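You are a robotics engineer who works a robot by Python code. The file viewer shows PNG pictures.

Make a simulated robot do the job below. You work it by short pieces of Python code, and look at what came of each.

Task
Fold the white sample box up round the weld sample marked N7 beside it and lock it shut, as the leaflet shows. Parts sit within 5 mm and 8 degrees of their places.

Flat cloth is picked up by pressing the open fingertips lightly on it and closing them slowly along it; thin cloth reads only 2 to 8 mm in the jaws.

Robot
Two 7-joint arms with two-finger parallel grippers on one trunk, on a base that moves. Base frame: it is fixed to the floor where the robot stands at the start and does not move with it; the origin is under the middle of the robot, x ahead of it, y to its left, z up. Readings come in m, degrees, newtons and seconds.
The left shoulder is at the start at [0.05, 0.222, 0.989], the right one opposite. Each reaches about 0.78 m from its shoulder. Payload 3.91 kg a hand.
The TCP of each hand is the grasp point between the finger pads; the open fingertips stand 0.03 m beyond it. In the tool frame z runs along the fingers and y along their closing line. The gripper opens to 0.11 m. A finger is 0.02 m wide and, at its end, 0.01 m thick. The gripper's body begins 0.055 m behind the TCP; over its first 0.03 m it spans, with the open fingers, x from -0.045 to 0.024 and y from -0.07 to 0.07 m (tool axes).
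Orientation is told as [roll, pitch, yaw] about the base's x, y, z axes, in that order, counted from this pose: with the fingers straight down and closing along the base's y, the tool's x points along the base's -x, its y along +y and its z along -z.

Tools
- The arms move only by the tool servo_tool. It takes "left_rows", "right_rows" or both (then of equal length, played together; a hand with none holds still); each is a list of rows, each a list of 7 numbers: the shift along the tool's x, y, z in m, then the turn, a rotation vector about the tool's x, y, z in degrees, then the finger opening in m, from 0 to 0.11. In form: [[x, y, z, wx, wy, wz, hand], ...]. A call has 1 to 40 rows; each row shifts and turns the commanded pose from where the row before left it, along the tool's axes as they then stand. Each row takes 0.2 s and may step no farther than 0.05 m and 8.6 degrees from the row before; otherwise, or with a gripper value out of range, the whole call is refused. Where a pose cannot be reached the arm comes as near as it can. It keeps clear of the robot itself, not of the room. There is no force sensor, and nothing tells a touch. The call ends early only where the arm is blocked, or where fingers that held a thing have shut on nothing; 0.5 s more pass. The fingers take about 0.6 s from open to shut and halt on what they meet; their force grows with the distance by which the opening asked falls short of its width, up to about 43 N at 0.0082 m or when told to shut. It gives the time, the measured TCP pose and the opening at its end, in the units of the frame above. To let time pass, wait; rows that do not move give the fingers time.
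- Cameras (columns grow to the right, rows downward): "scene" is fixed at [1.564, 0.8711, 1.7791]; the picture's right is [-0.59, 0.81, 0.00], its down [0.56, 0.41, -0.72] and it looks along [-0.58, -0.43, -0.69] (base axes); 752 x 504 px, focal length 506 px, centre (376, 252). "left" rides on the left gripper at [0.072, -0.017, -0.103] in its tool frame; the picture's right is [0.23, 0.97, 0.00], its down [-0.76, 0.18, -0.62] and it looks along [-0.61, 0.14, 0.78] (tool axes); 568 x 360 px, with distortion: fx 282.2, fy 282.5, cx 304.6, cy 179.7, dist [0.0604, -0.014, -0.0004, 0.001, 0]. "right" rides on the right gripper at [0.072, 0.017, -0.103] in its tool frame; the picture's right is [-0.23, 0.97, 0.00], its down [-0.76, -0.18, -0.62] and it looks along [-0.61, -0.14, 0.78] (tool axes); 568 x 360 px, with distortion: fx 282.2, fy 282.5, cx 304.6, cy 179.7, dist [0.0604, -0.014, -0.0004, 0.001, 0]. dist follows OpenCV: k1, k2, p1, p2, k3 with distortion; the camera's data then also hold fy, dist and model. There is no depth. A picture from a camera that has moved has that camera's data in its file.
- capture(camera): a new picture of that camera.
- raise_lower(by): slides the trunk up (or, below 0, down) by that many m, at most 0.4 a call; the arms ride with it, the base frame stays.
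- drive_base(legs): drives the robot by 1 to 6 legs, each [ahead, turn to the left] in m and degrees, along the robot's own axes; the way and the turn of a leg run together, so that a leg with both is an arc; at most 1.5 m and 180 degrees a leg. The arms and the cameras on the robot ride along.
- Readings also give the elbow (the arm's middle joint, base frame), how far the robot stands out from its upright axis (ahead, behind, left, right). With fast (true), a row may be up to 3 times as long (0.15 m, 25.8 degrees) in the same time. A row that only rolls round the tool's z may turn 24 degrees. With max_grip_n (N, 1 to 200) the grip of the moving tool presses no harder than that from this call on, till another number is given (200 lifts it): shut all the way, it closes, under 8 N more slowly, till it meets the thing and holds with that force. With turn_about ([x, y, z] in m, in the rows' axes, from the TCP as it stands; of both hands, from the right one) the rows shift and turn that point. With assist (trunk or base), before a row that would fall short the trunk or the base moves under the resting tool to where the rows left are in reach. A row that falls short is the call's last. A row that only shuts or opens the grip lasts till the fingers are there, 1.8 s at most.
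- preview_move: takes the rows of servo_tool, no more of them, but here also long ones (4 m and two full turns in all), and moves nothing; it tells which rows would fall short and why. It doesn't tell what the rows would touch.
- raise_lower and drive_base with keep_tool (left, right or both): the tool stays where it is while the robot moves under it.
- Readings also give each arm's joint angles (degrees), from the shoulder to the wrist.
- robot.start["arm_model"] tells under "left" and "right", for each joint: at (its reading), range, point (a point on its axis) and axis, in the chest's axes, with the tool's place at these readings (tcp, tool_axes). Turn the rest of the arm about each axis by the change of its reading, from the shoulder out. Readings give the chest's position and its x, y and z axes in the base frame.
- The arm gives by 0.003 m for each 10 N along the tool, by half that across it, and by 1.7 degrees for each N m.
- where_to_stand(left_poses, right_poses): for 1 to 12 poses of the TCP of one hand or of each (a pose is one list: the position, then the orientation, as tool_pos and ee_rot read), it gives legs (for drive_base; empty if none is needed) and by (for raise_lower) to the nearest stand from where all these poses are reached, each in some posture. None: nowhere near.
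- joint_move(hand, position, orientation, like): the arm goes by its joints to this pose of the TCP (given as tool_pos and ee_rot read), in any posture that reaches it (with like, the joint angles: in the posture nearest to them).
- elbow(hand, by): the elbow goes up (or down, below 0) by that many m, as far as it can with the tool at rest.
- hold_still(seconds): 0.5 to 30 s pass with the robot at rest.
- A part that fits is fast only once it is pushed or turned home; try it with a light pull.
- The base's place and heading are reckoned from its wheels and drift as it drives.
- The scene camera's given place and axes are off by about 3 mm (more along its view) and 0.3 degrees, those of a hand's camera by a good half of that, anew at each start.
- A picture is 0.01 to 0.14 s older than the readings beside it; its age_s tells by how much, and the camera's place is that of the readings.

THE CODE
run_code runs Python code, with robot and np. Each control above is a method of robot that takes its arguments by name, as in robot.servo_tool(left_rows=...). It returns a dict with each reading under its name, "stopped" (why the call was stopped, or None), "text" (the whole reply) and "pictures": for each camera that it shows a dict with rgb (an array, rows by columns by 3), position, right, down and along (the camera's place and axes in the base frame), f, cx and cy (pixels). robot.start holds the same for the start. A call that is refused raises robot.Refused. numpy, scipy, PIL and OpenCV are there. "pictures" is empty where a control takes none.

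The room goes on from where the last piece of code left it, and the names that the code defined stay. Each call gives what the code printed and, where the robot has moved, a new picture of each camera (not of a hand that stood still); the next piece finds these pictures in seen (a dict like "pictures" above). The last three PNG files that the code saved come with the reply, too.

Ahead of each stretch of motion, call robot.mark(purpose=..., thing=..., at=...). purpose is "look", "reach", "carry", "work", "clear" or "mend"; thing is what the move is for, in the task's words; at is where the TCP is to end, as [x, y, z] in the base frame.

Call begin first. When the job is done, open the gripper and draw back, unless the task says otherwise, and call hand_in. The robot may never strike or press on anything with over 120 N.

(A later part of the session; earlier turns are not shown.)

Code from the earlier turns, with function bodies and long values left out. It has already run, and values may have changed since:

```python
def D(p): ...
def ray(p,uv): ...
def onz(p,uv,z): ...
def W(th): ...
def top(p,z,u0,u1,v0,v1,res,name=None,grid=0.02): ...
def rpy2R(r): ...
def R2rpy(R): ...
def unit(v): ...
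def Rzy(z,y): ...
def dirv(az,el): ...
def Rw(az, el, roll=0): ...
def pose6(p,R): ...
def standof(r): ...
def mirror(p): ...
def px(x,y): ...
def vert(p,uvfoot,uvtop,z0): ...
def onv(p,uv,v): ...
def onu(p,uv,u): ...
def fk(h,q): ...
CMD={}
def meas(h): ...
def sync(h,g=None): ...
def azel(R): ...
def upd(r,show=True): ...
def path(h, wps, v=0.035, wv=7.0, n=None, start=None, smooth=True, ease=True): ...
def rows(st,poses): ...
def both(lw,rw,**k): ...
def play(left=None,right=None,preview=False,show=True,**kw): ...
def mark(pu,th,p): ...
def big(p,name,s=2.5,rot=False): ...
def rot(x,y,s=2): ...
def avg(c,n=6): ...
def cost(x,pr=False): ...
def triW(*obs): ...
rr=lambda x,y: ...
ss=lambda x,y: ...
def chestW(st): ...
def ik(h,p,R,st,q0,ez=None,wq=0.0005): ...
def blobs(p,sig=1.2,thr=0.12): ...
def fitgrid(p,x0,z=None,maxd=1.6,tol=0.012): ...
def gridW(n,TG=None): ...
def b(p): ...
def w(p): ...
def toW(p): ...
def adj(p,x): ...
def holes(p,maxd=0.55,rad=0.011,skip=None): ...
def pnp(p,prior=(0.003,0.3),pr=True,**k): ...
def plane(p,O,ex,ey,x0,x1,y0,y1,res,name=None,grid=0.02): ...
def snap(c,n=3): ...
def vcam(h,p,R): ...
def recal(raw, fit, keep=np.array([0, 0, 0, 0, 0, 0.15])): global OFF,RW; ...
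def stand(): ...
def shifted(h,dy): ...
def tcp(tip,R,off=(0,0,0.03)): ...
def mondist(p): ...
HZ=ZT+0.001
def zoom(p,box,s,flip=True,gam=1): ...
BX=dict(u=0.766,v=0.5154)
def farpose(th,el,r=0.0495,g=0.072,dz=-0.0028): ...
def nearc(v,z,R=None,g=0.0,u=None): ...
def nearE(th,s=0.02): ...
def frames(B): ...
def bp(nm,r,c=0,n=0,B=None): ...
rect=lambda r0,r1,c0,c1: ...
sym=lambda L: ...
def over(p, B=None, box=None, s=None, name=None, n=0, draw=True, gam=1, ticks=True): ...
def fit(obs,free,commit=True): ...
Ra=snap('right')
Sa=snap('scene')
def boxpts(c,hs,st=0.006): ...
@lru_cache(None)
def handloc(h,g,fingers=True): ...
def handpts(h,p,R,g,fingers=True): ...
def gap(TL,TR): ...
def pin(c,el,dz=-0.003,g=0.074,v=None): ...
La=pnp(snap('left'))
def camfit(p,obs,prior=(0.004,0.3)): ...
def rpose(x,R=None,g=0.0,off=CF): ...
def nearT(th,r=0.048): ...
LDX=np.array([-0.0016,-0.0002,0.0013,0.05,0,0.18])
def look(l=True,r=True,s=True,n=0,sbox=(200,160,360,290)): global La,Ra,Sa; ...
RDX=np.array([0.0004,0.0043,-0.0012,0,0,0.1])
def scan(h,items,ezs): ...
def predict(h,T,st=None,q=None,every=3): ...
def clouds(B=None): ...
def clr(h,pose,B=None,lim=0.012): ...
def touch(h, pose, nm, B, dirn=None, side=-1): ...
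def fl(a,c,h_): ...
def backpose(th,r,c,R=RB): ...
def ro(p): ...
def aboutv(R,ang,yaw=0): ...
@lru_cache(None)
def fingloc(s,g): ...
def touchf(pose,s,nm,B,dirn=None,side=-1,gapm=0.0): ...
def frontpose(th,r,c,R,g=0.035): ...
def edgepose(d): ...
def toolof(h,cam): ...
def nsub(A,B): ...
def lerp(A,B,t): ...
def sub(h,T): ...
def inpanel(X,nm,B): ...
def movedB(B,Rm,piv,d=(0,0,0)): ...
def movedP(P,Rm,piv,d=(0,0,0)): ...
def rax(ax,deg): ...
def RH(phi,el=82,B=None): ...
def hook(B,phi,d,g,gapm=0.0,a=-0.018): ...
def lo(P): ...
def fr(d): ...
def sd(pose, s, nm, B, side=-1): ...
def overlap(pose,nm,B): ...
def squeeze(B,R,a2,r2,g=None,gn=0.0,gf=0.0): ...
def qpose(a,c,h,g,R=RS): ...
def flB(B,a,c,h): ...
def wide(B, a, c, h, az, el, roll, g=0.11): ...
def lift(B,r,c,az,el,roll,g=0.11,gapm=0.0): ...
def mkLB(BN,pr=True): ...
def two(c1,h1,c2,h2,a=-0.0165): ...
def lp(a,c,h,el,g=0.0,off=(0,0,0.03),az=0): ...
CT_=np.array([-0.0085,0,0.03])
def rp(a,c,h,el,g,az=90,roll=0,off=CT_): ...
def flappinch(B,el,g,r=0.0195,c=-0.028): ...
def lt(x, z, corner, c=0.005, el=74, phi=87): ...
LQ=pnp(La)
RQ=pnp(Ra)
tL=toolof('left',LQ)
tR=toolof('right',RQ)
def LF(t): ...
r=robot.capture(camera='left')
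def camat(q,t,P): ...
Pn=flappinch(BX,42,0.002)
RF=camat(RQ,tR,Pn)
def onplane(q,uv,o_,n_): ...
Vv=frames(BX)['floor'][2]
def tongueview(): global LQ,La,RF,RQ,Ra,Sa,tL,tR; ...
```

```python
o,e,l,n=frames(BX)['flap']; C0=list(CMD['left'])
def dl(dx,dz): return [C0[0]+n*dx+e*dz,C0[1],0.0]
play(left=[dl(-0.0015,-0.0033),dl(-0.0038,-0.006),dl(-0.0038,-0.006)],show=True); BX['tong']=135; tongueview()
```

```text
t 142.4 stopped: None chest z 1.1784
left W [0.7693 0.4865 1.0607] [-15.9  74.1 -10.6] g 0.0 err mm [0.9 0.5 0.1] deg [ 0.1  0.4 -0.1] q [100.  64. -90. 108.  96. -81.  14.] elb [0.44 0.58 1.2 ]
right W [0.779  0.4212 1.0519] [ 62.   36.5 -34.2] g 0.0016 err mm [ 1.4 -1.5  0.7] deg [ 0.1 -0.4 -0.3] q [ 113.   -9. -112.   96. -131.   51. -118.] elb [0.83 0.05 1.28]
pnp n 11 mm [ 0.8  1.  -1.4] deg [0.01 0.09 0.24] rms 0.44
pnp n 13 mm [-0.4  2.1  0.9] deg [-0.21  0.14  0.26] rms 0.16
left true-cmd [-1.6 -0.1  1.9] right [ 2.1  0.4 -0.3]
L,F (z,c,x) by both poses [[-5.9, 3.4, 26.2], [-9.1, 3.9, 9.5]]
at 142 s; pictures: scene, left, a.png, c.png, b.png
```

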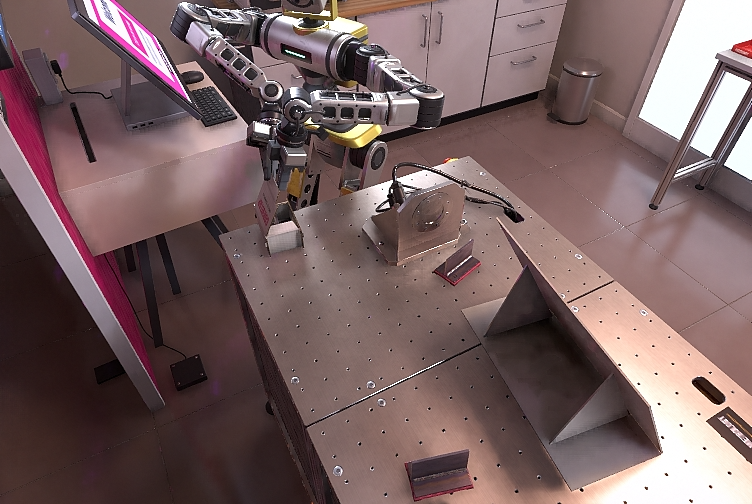

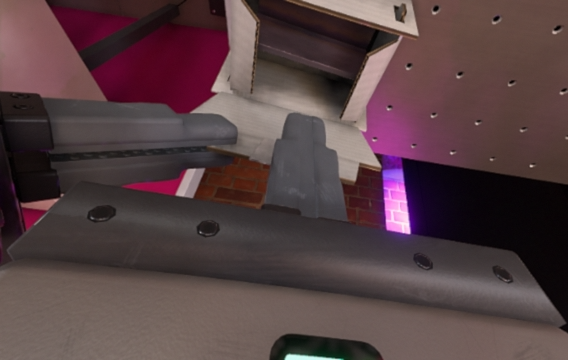

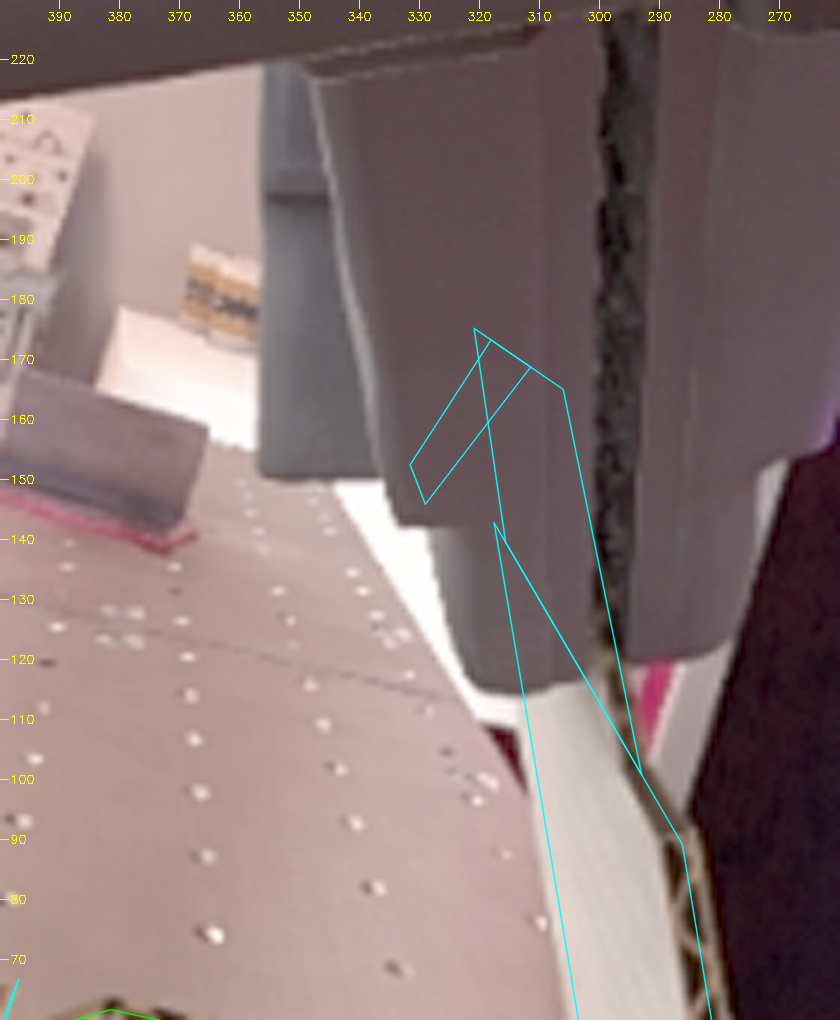

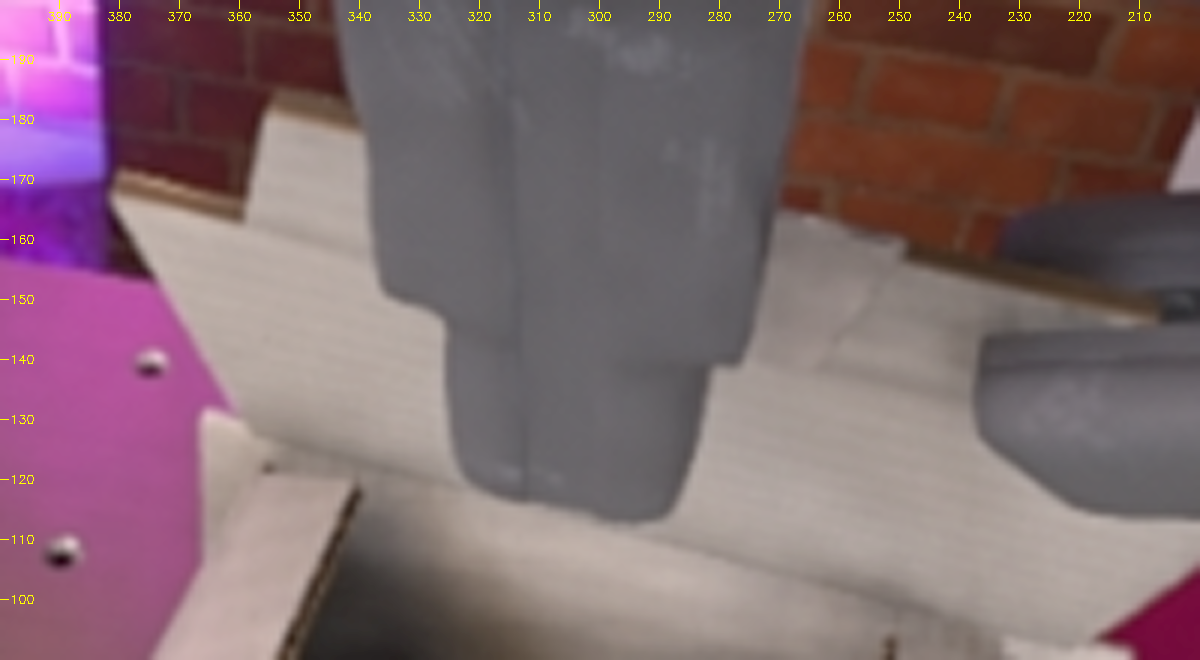

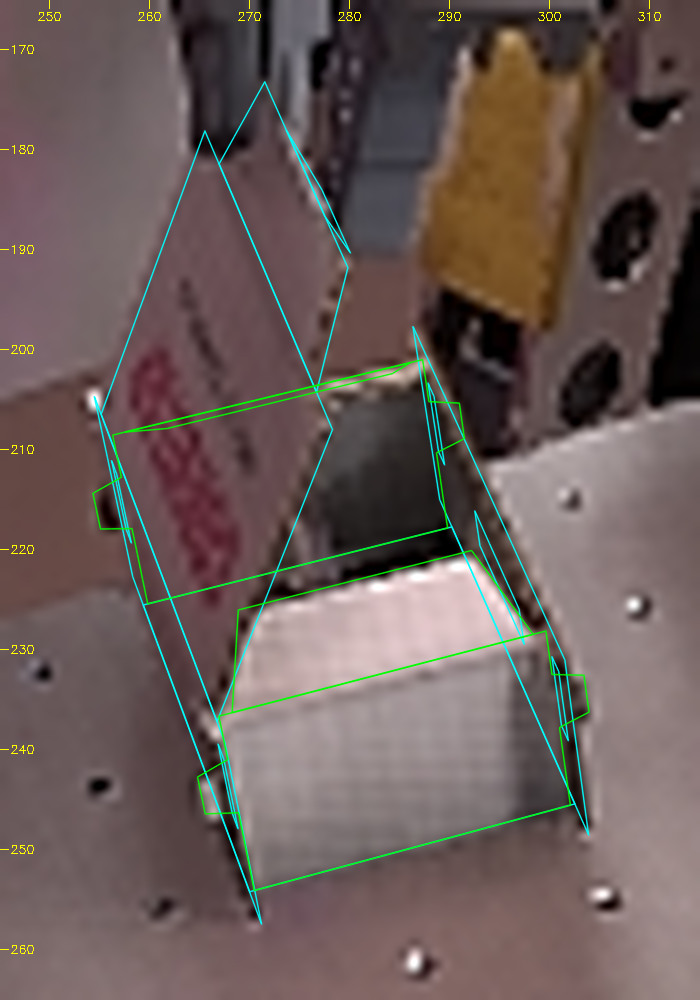

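```python
LOFF=np.array([-0.0017,0.0,0.002])
PW=lo(lp(-0.098,0.005,0.115,60,off=CT_))
TL=path('left',[dl(0.008,-0.002),(dl(0.035,-0.004)[0],RH(89,68)),PW],v=0.025)
mark('reach','flap of the lid',PW[0])
play(left=TL,show=True); BX['tong']=92; tongueview(); over(LQ,name='c.png',box=(120,0,520,260),s=3)
```

```text
t 144.1 stopped: None chest z 1.1785
left W [0.6787 0.493  1.0158] [-5.8 60.2  0. ] g 0.0 err mm [0.5 0.5 0.1] deg [ 0.   0.2 -0.2] q [ 92.  92. -92. 132.  86. -61.  10.] elb [0.3  0.55 1.18]
right W [0.7779 0.421  1.0508] [ 62.1  36.5 -34.1] g 0.0016 err mm [ 0.3 -1.8 -0.4] deg [ 0.1 -0.3 -0.2] q [ 113.   -9. -112.   96. -131.   51. -118.] elb [0.83 0.05 1.28]
pnp n 13 mm [ 0.5  2.6 -1.7] deg [0.11 0.05 0.13] rms 0.38
pnp n 8 mm [0.3 1.5 1.2] deg [-0.17  0.07  0.11] rms 0.21
left true-cmd [-1.6 -0.5  1.4] right [ 1.7  1.8 -1.4]
L,F (z,c,x) by both poses [[-8.2, 0.7, 118.9], [-7.2, 0.8, 101.9]]
at 144 s; pictures: scene, left, a.png, b.png, c.png
```

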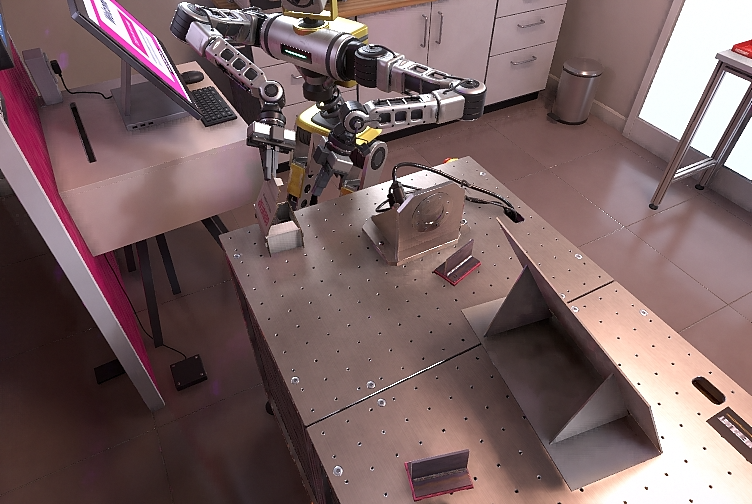

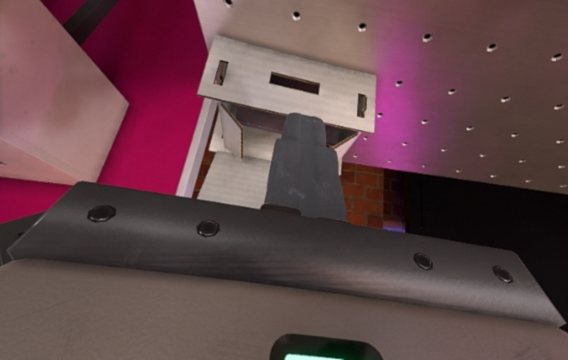

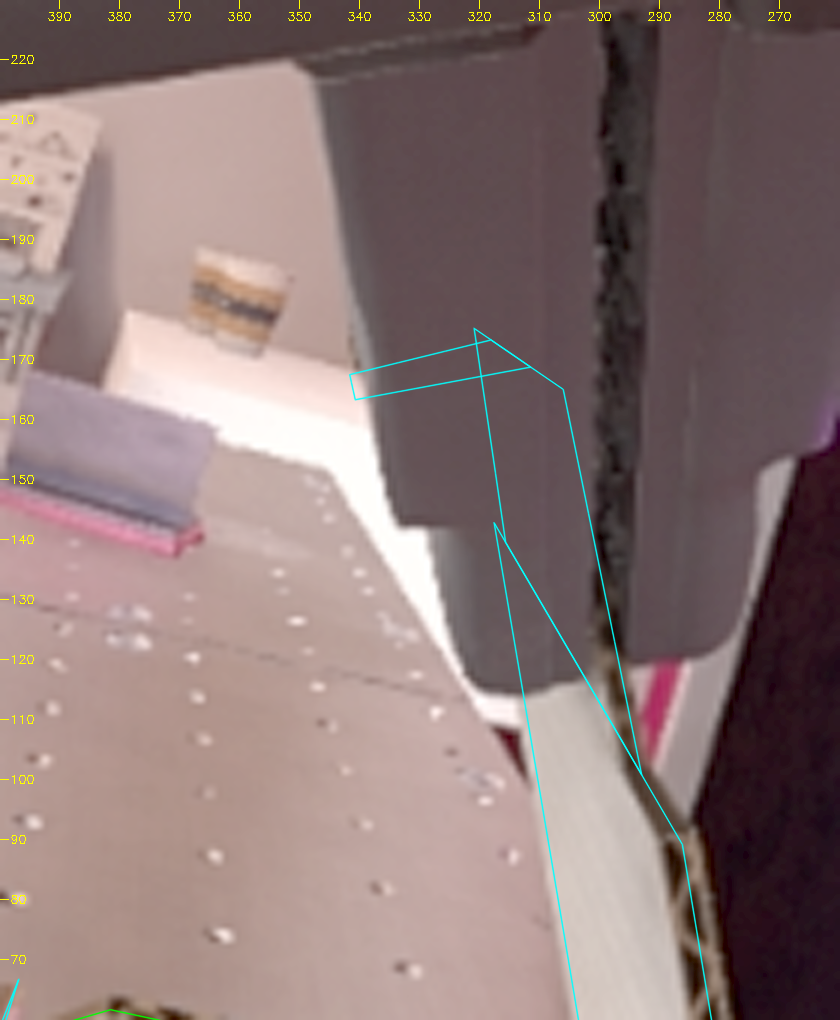

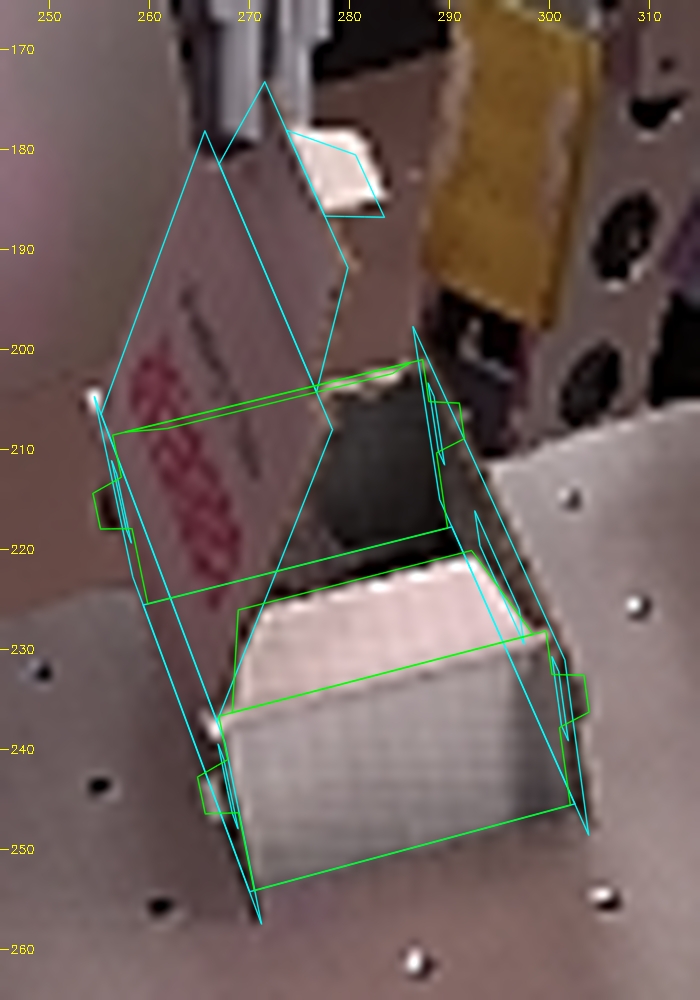

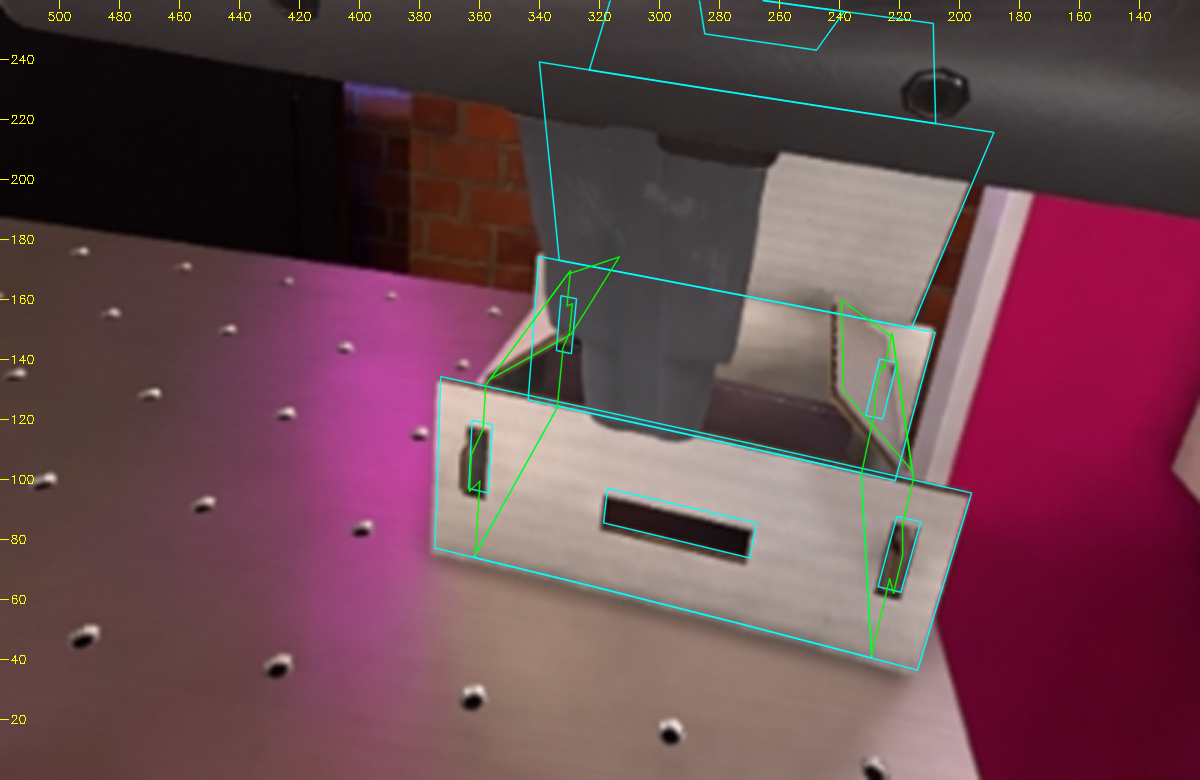

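```python
fit([(Sa,('tong',0.0168,-0.0135,-0.001),(357,133)),(Sa,('tong',0.0168,0.0135,-0.001),(386,196))],['tong'],commit=False)
TL=path('left',[(dl(0.04,0.008)[0],RH(89,68)),dl(0.012,0.0135),dl(-0.001,0.012)],v=0.03)
TL+=[dl(-0.0005,0.004),dl(-0.0015,-0.003),dl(-0.0045,-0.0068),dl(-0.0068,-0.0086),dl(-0.0068,-0.0086),dl(0.0,-0.002),dl(0.012,0.004),dl(0.018,0.005)]
mark('work','crease the tongue of the lid',dl(-0.0068,-0.0086)[0])
play(left=TL,show=True); BX['tong']=94; tongueview()
```

```text
{'tong': 74.8528} res [ 0.3  0.   0.3 -0. ]
t 147.2 stopped: None chest z 1.1782
left W [0.7445 0.4882 1.06  ] [-15.9  73.8 -10.7] g 0.0 err mm [ 0.3 -0.2 -0.7] deg [0.  0.1 0.1] q [101.  69. -90. 112.  97. -82.  14.] elb [0.42 0.58 1.2 ]
right W [0.7776 0.421  1.0507] [ 62.1  36.5 -34.1] g 0.0016 err mm [ 0.1 -1.7 -0.5] deg [ 0.1 -0.3 -0.2] q [ 113.   -9. -112.   96. -131.   51. -118.] elb [0.83 0.05 1.28]
pnp n 10 mm [ 0.3  1.7 -1.1] deg [ 0.1  -0.01  0.1 ] rms 0.37
pnp n 16 mm [0.1 0.9 0.1] deg [-0.28 -0.07  0.11] rms 0.16
left true-cmd [-1.7  0.1  1.5] right [ 1.3  0.8 -0.9]
L,F (z,c,x) by both poses [[4.9, 3.2, 46.8], [1.8, 3.6, 30.1]]
at 147 s; pictures: scene, left, a.png, c.png, b.png
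```

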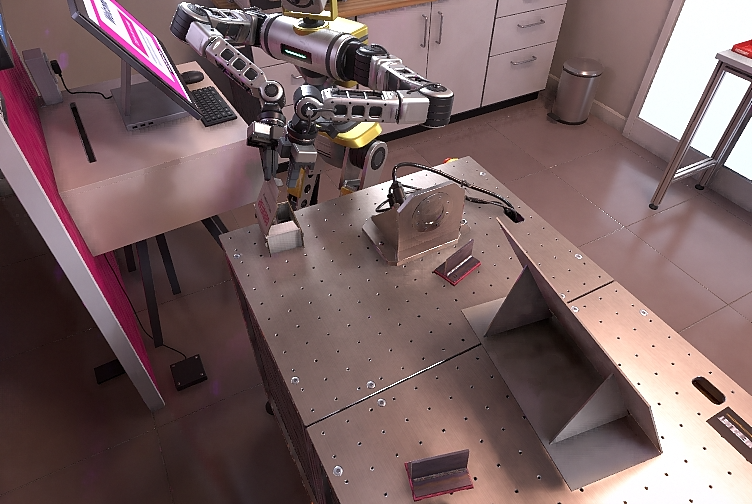

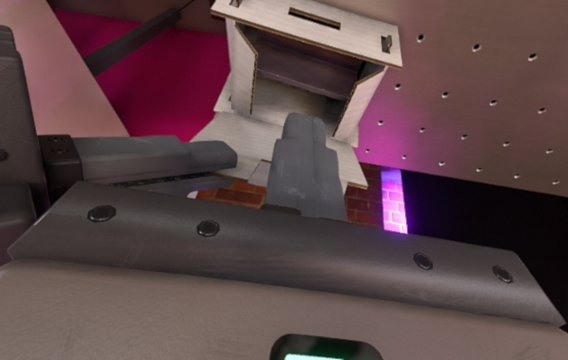

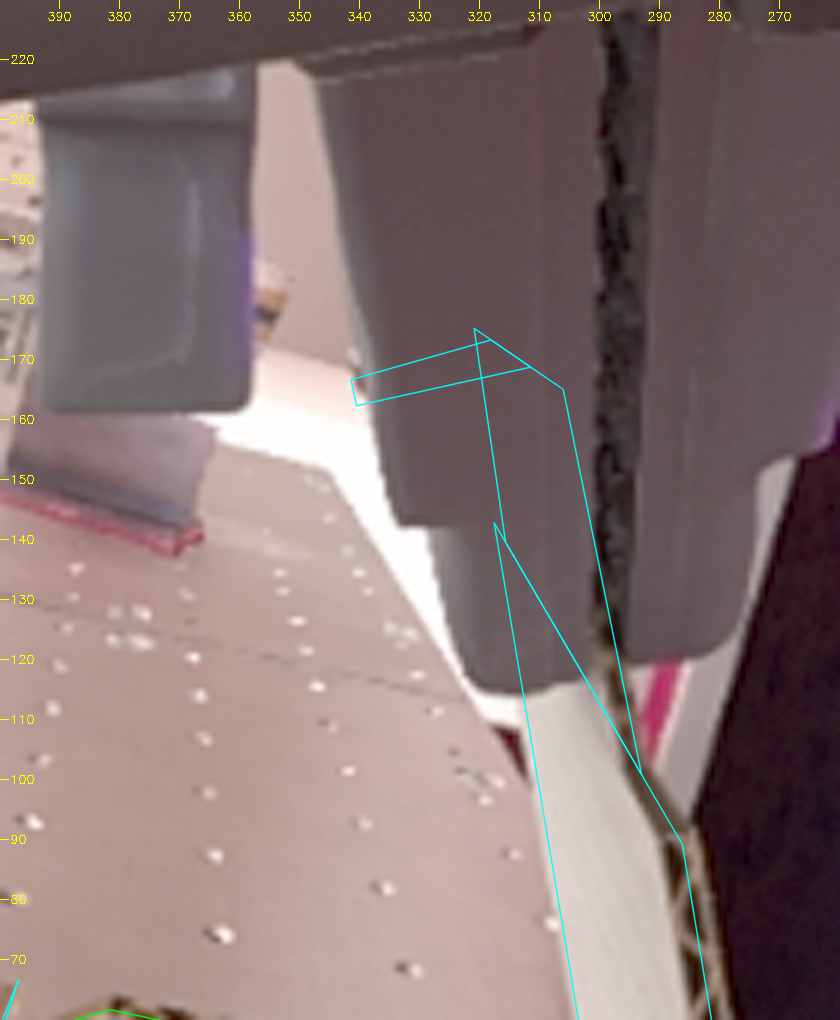

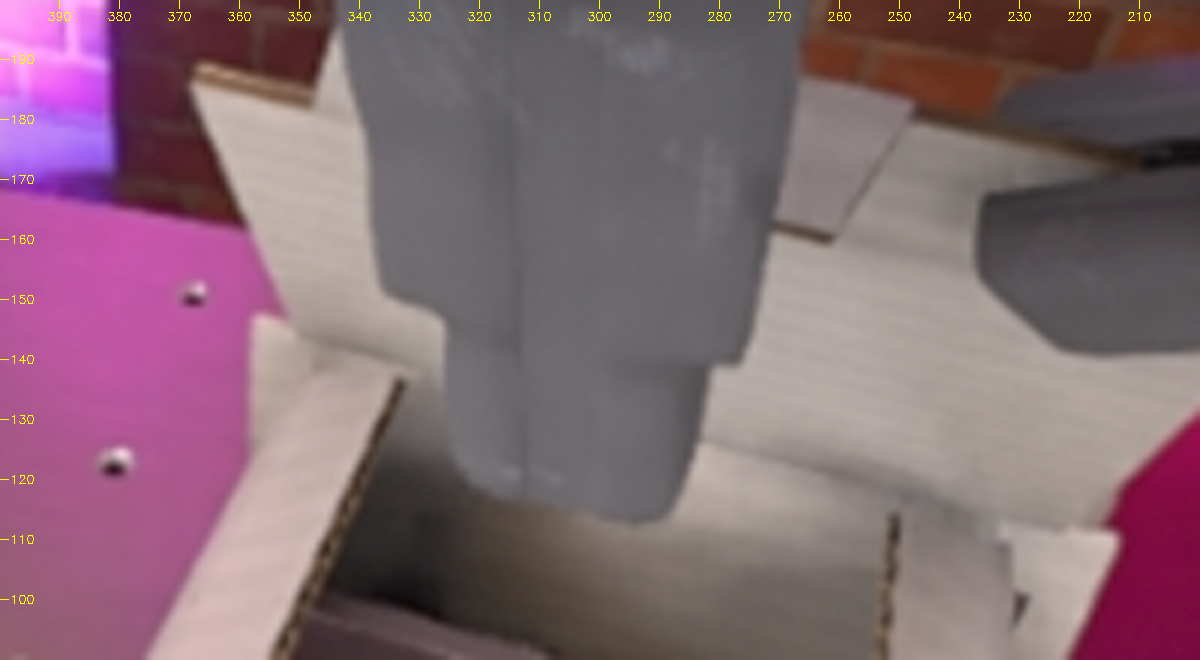

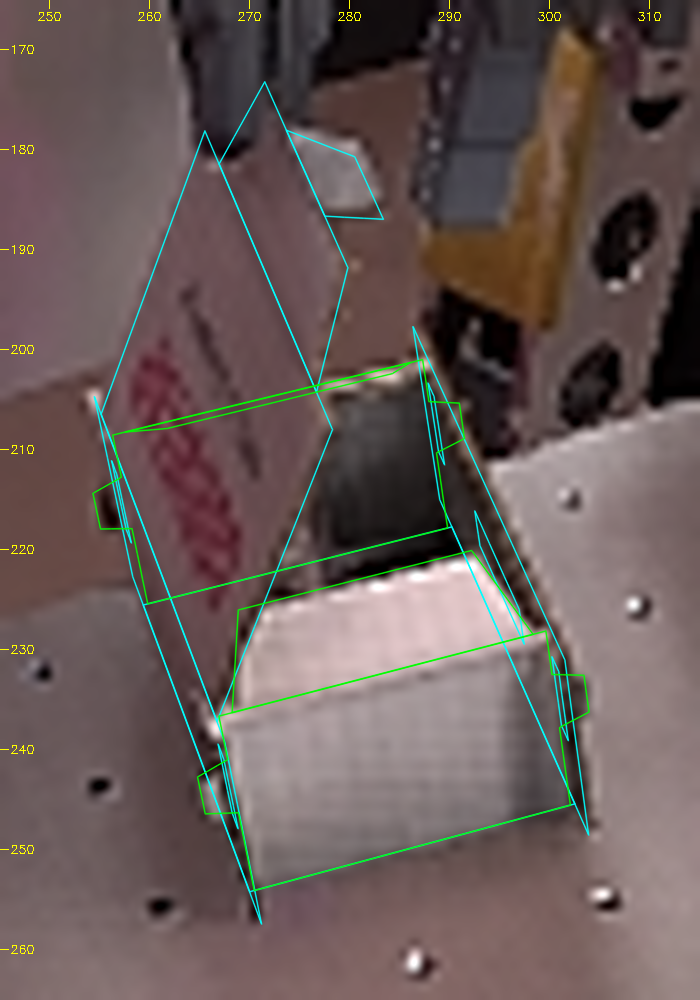

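```python
fit([(Sa,('tong',0.0168,-0.0135,-0.001),(357,143)),(Sa,('tong',0.0168,0.0135,-0.001),(384,209))],['tong'],commit=False)
q2=camfit(LQ,[(('tong',0,-0.0185,-0.001),(914,100)),(('flap',0.0,0.0485,0.001),(312,108)),(('lid',0.0885,0.0635,0.001),(190,84)),(('flap',0.03,-0.04,0.001),(1142,169))],prior=(0.005,0.05)); q2['inv']=LQ['inv']
fit([(q2,('tong',0.0168,-0.0135,-0.001),(834,232)),(q2,('tong',0.0168,-0.0135,0.001),(831,245))],['tong'],commit=False)
over(LQ,name='c.png',box=(180,0,440,160),s=5,draw=False,gam=0.6); over(RQ,name='a.png',box=(280,0,440,90),s=8,gam=0.55)
```

```text
{'tong': 86.5163} res [ 0.1  0.2  0.3 -0.1]
cam mm [-0.6 -0.5  0.5] [ 0.02 -0.01 -0.01] [-0.9 -0.8  0.3 -0.  -0.   0.7  0.7  0.2]
{'tong': 84.4222} res [-1.2 -0.6 -1.1 -0.1]
at 147 s; pictures: c.png, a.png
```

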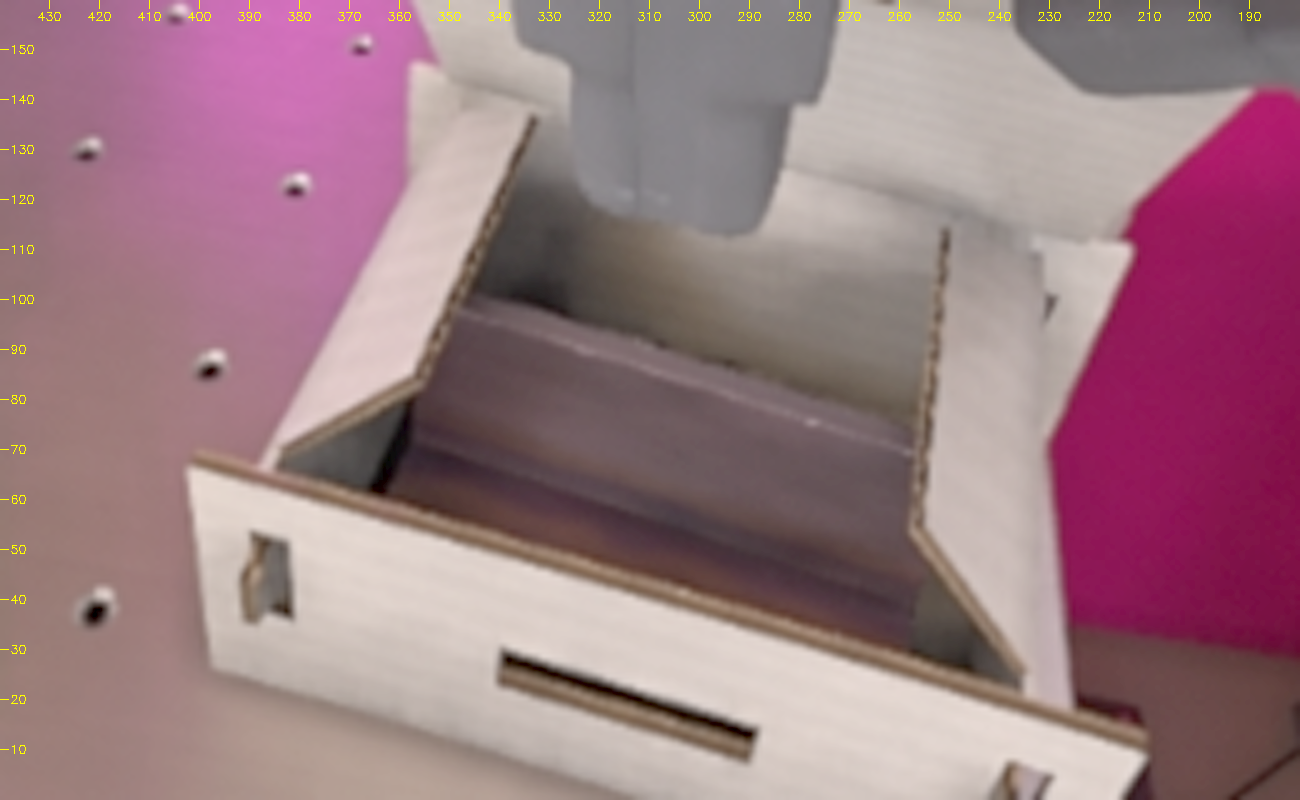

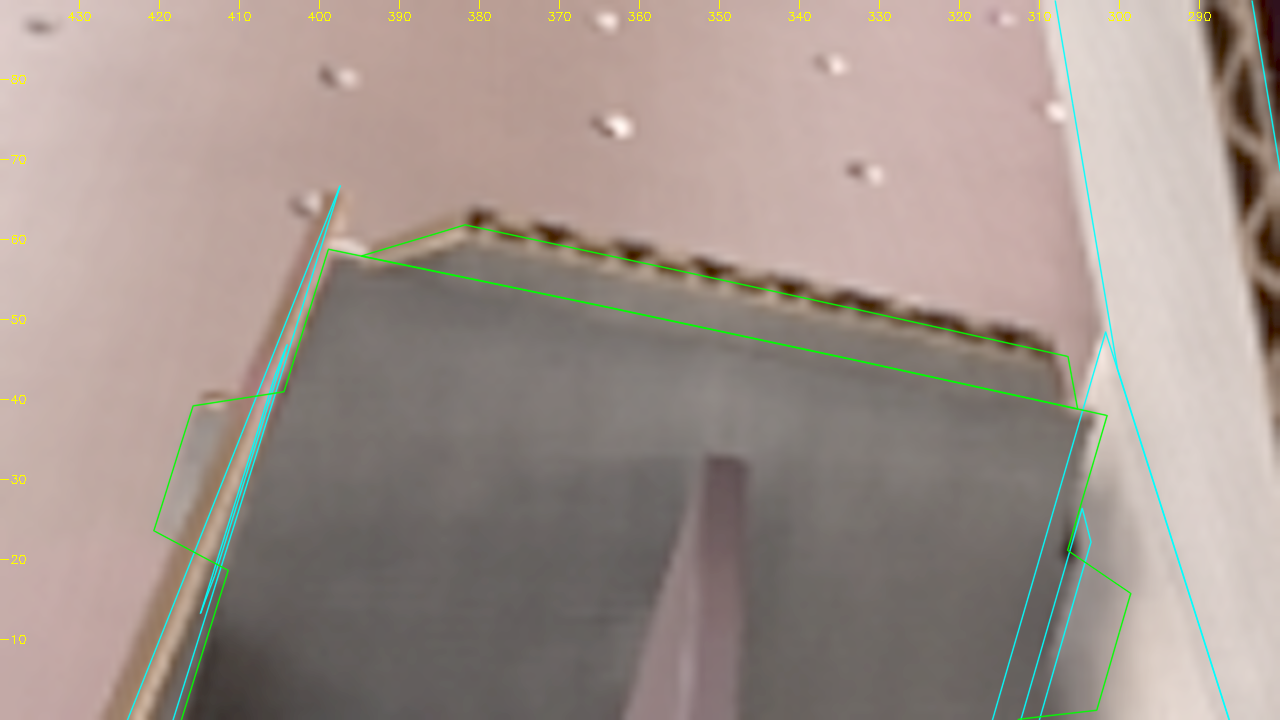

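```python
ob=[(('front',0.06,0.0714,-0.001),(187,465)),(('front',0,0.0714,-0.001),(212,665)),(('front',0.0355,0.021,-0.001),(500,648)),(('front',0.0235,0.021,-0.001),(496,683)),(('front',0.0355,-0.021,-0.001),(761,728)),(('front',0.0235,-0.021,-0.001),(749,764)),(('front',0.06,-0.0714,-0.001),(1149,753)),(('back',0.0622,-0.0714,0.001),(1133,250)),(('back',0.0622,0.0714,0.001),(412,68))]
fit([(LQ,a_,b_) for a_,b_ in ob],['u','v','z','yaw','front','back'],commit=False)
q2=camfit(LQ,ob,prior=(0.003,0.1))
for nm,xy,h in (('web root far',(412,440),0.008),('web root near',(917,578),0.008),('base far edge',(386,488),0.005),('base near edge',(909,640),0.005),('web top',(470,313),0.051),('web top',(900,449),0.051)): print(nm,inpanel(onz(q2,LQ['inv'](*xy),HZ+h),'floor',BX))
def dl2(dx,dz,el=68):
    P=dl(dx,dz); F=P[0]+P[1]@CT_; R=RH(87,el); return [F-R@CT_,R,0.0]
TL=[dl2(0.012,0.0105,72),dl2(0.0,0.010,69),dl2(-0.001,0.002),dl2(-0.003,-0.005),dl2(-0.0065,-0.0085),dl2(-0.0088,-0.0097),dl2(-0.0088,-0.0097),dl2(0.0,-0.003),dl2(0.014,0.001),dl2(0.022,0.001)]
mark('work','crease the tongue of the lid',TL[5][0])
play(left=TL,show=True); BX['tong']=92; tongueview()
```

```text
{'u': 0.7946, 'v': 0.4763, 'z': -0.0009, 'yaw': -5.7532, 'front': 90.4446, 'back': 86.2637} res [ 0.1 -0.   0.2 -0.5  0.1  0.7  0.1 -0.1 -0.4  0.4 -0.4  0.1 -0.  -0.5  0.6 -0.4 -0.2  0.3]
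cam mm [ 1.7 -0.8 -0.4] [0.06 0.1  0.03] [ 0.7  0.2  0.3  0.1  0.1  1.1  0.   0.4 -0.7  0.8 -0.7  0.7 -0.9 -0.2  0.  -2.4  1.6 -1.4]
web root far [ 0.7 52.8  8. ]
web root near [  2.3 -46.3   8. ]
base far edge [-8.2 54.4  5. ]
base near edge [ -7.8 -46.3   5. ]
web top [ 0.7 42.6 51. ]
web top [ -2.5 -34.6  51. ]
t 149.5 stopped: None chest z 1.1781
left W [0.7402 0.4887 1.0541] [-12.   67.6  -7.1] g 0.0 err mm [ 0.5 -0.1  0.6] deg [ 0.3 -0.3  0.1] q [ 98.  74. -89. 117.  94. -75.  14.] elb [0.39 0.58 1.19]
right W [0.7775 0.421  1.0507] [ 62.1  36.5 -34.1] g 0.0016 err mm [-0.  -1.7 -0.5] deg [ 0.1 -0.3 -0.2] q [ 113.   -9. -112.   96. -131.   51. -118.] elb [0.83 0.05 1.28]
pnp n 10 mm [ 0.3  1.6 -0.9] deg [ 0.08 -0.    0.11] rms 0.37
pnp n 12 mm [-0.   2.2  0.9] deg [-0.31 -0.1   0.08] rms 0.13
left true-cmd [-2.   0.2  2.7] right [ 1.3  0.8 -0.8]
L,F (z,c,x) by both poses [[0.2, 3.3, 50.7], [-1.1, 3.8, 33.8]]
at 150 s; pictures: scene, left, a.png, c.png, b.png
```

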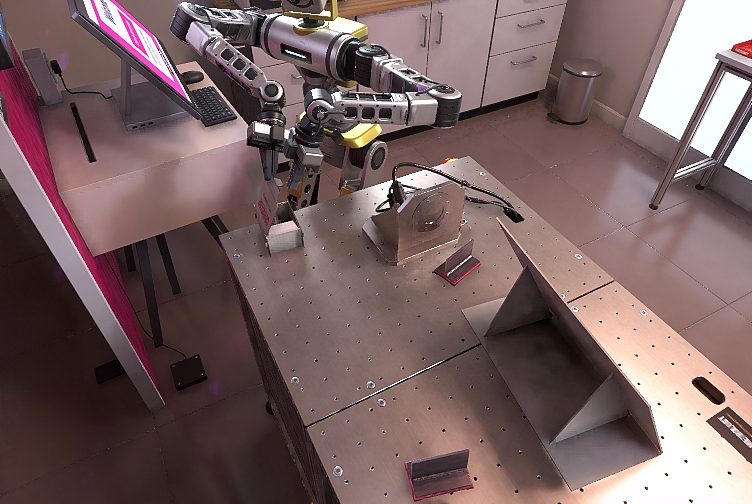

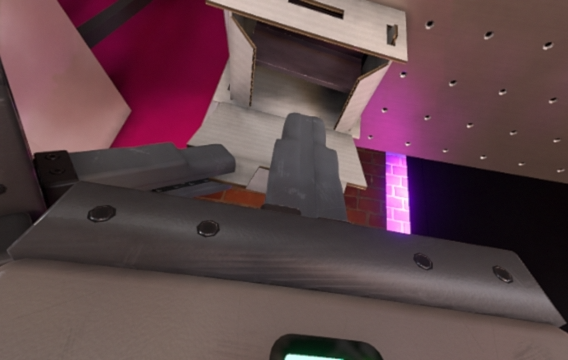

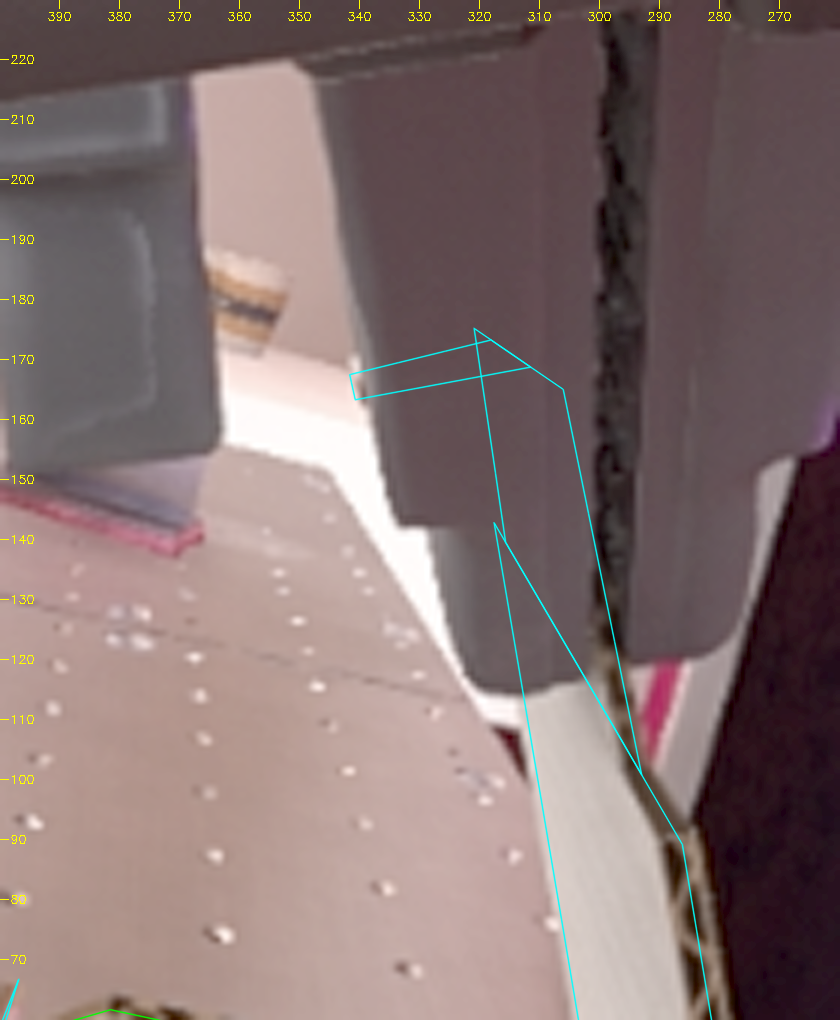

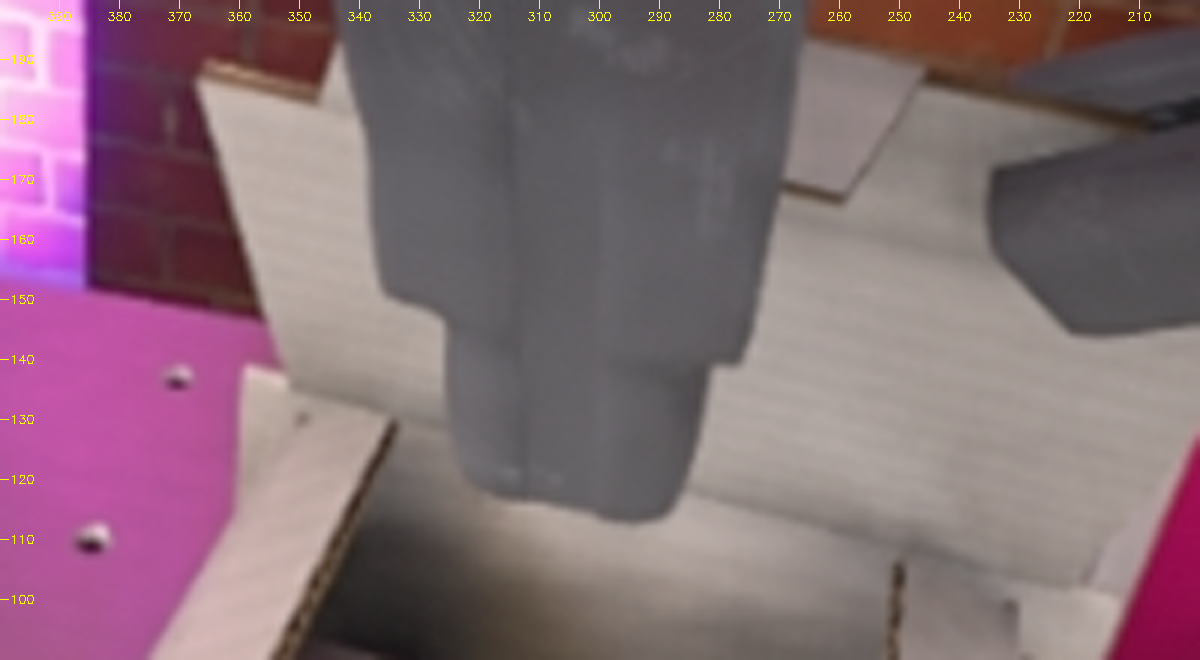

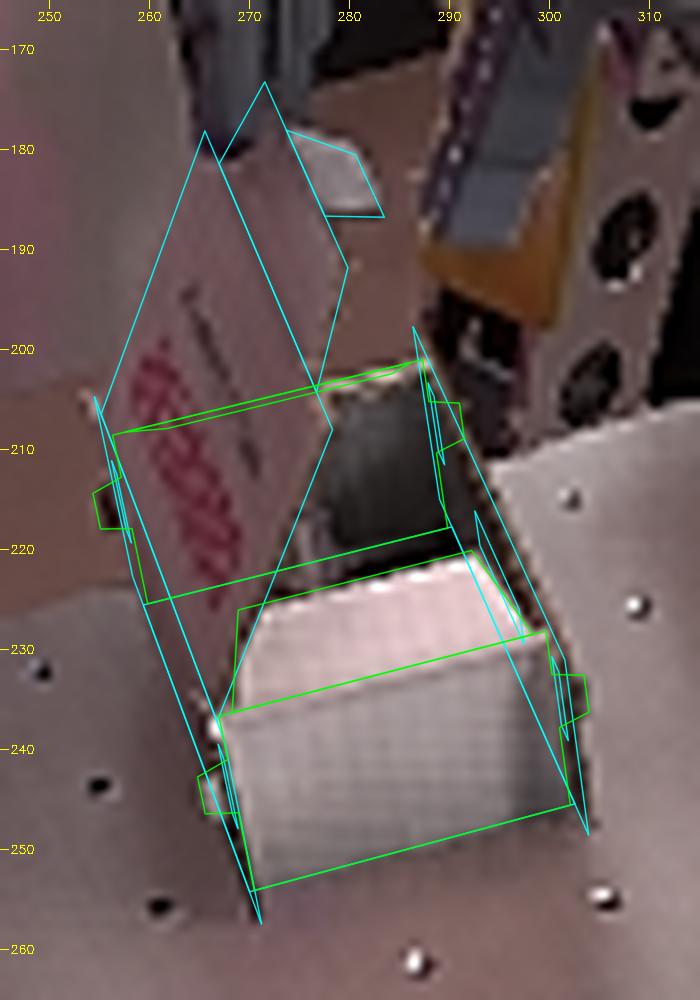

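```python
def snapf(c,n=16):
    ps=[robot.capture(camera=c)['pictures'][c] for i in range(n)]; return np.mean([p['rgb'] for p in ps],0)
A=snapf('left'); q=dict(LQ); q['rgb']=np.clip((A-15)*2.6,0,255).astype('u1'); over(q,name='c.png',box=(200,0,420,110),s=6,draw=False,gam=0.8)
q['rgb']=A.round().astype('u1'); over(q,name='b.png',box=(200,0,420,140),s=6,draw=False,gam=0.8); QB=q
A=snapf('right'); q=dict(RQ); q['rgb']=np.clip((A-15)*1.6,0,255).astype('u1'); over(q,name='a.png',box=(280,0,440,90),s=8,gam=0.8,draw=False); QR=q
```

```text
at 150 s; pictures: c.png, b.png, a.png
```

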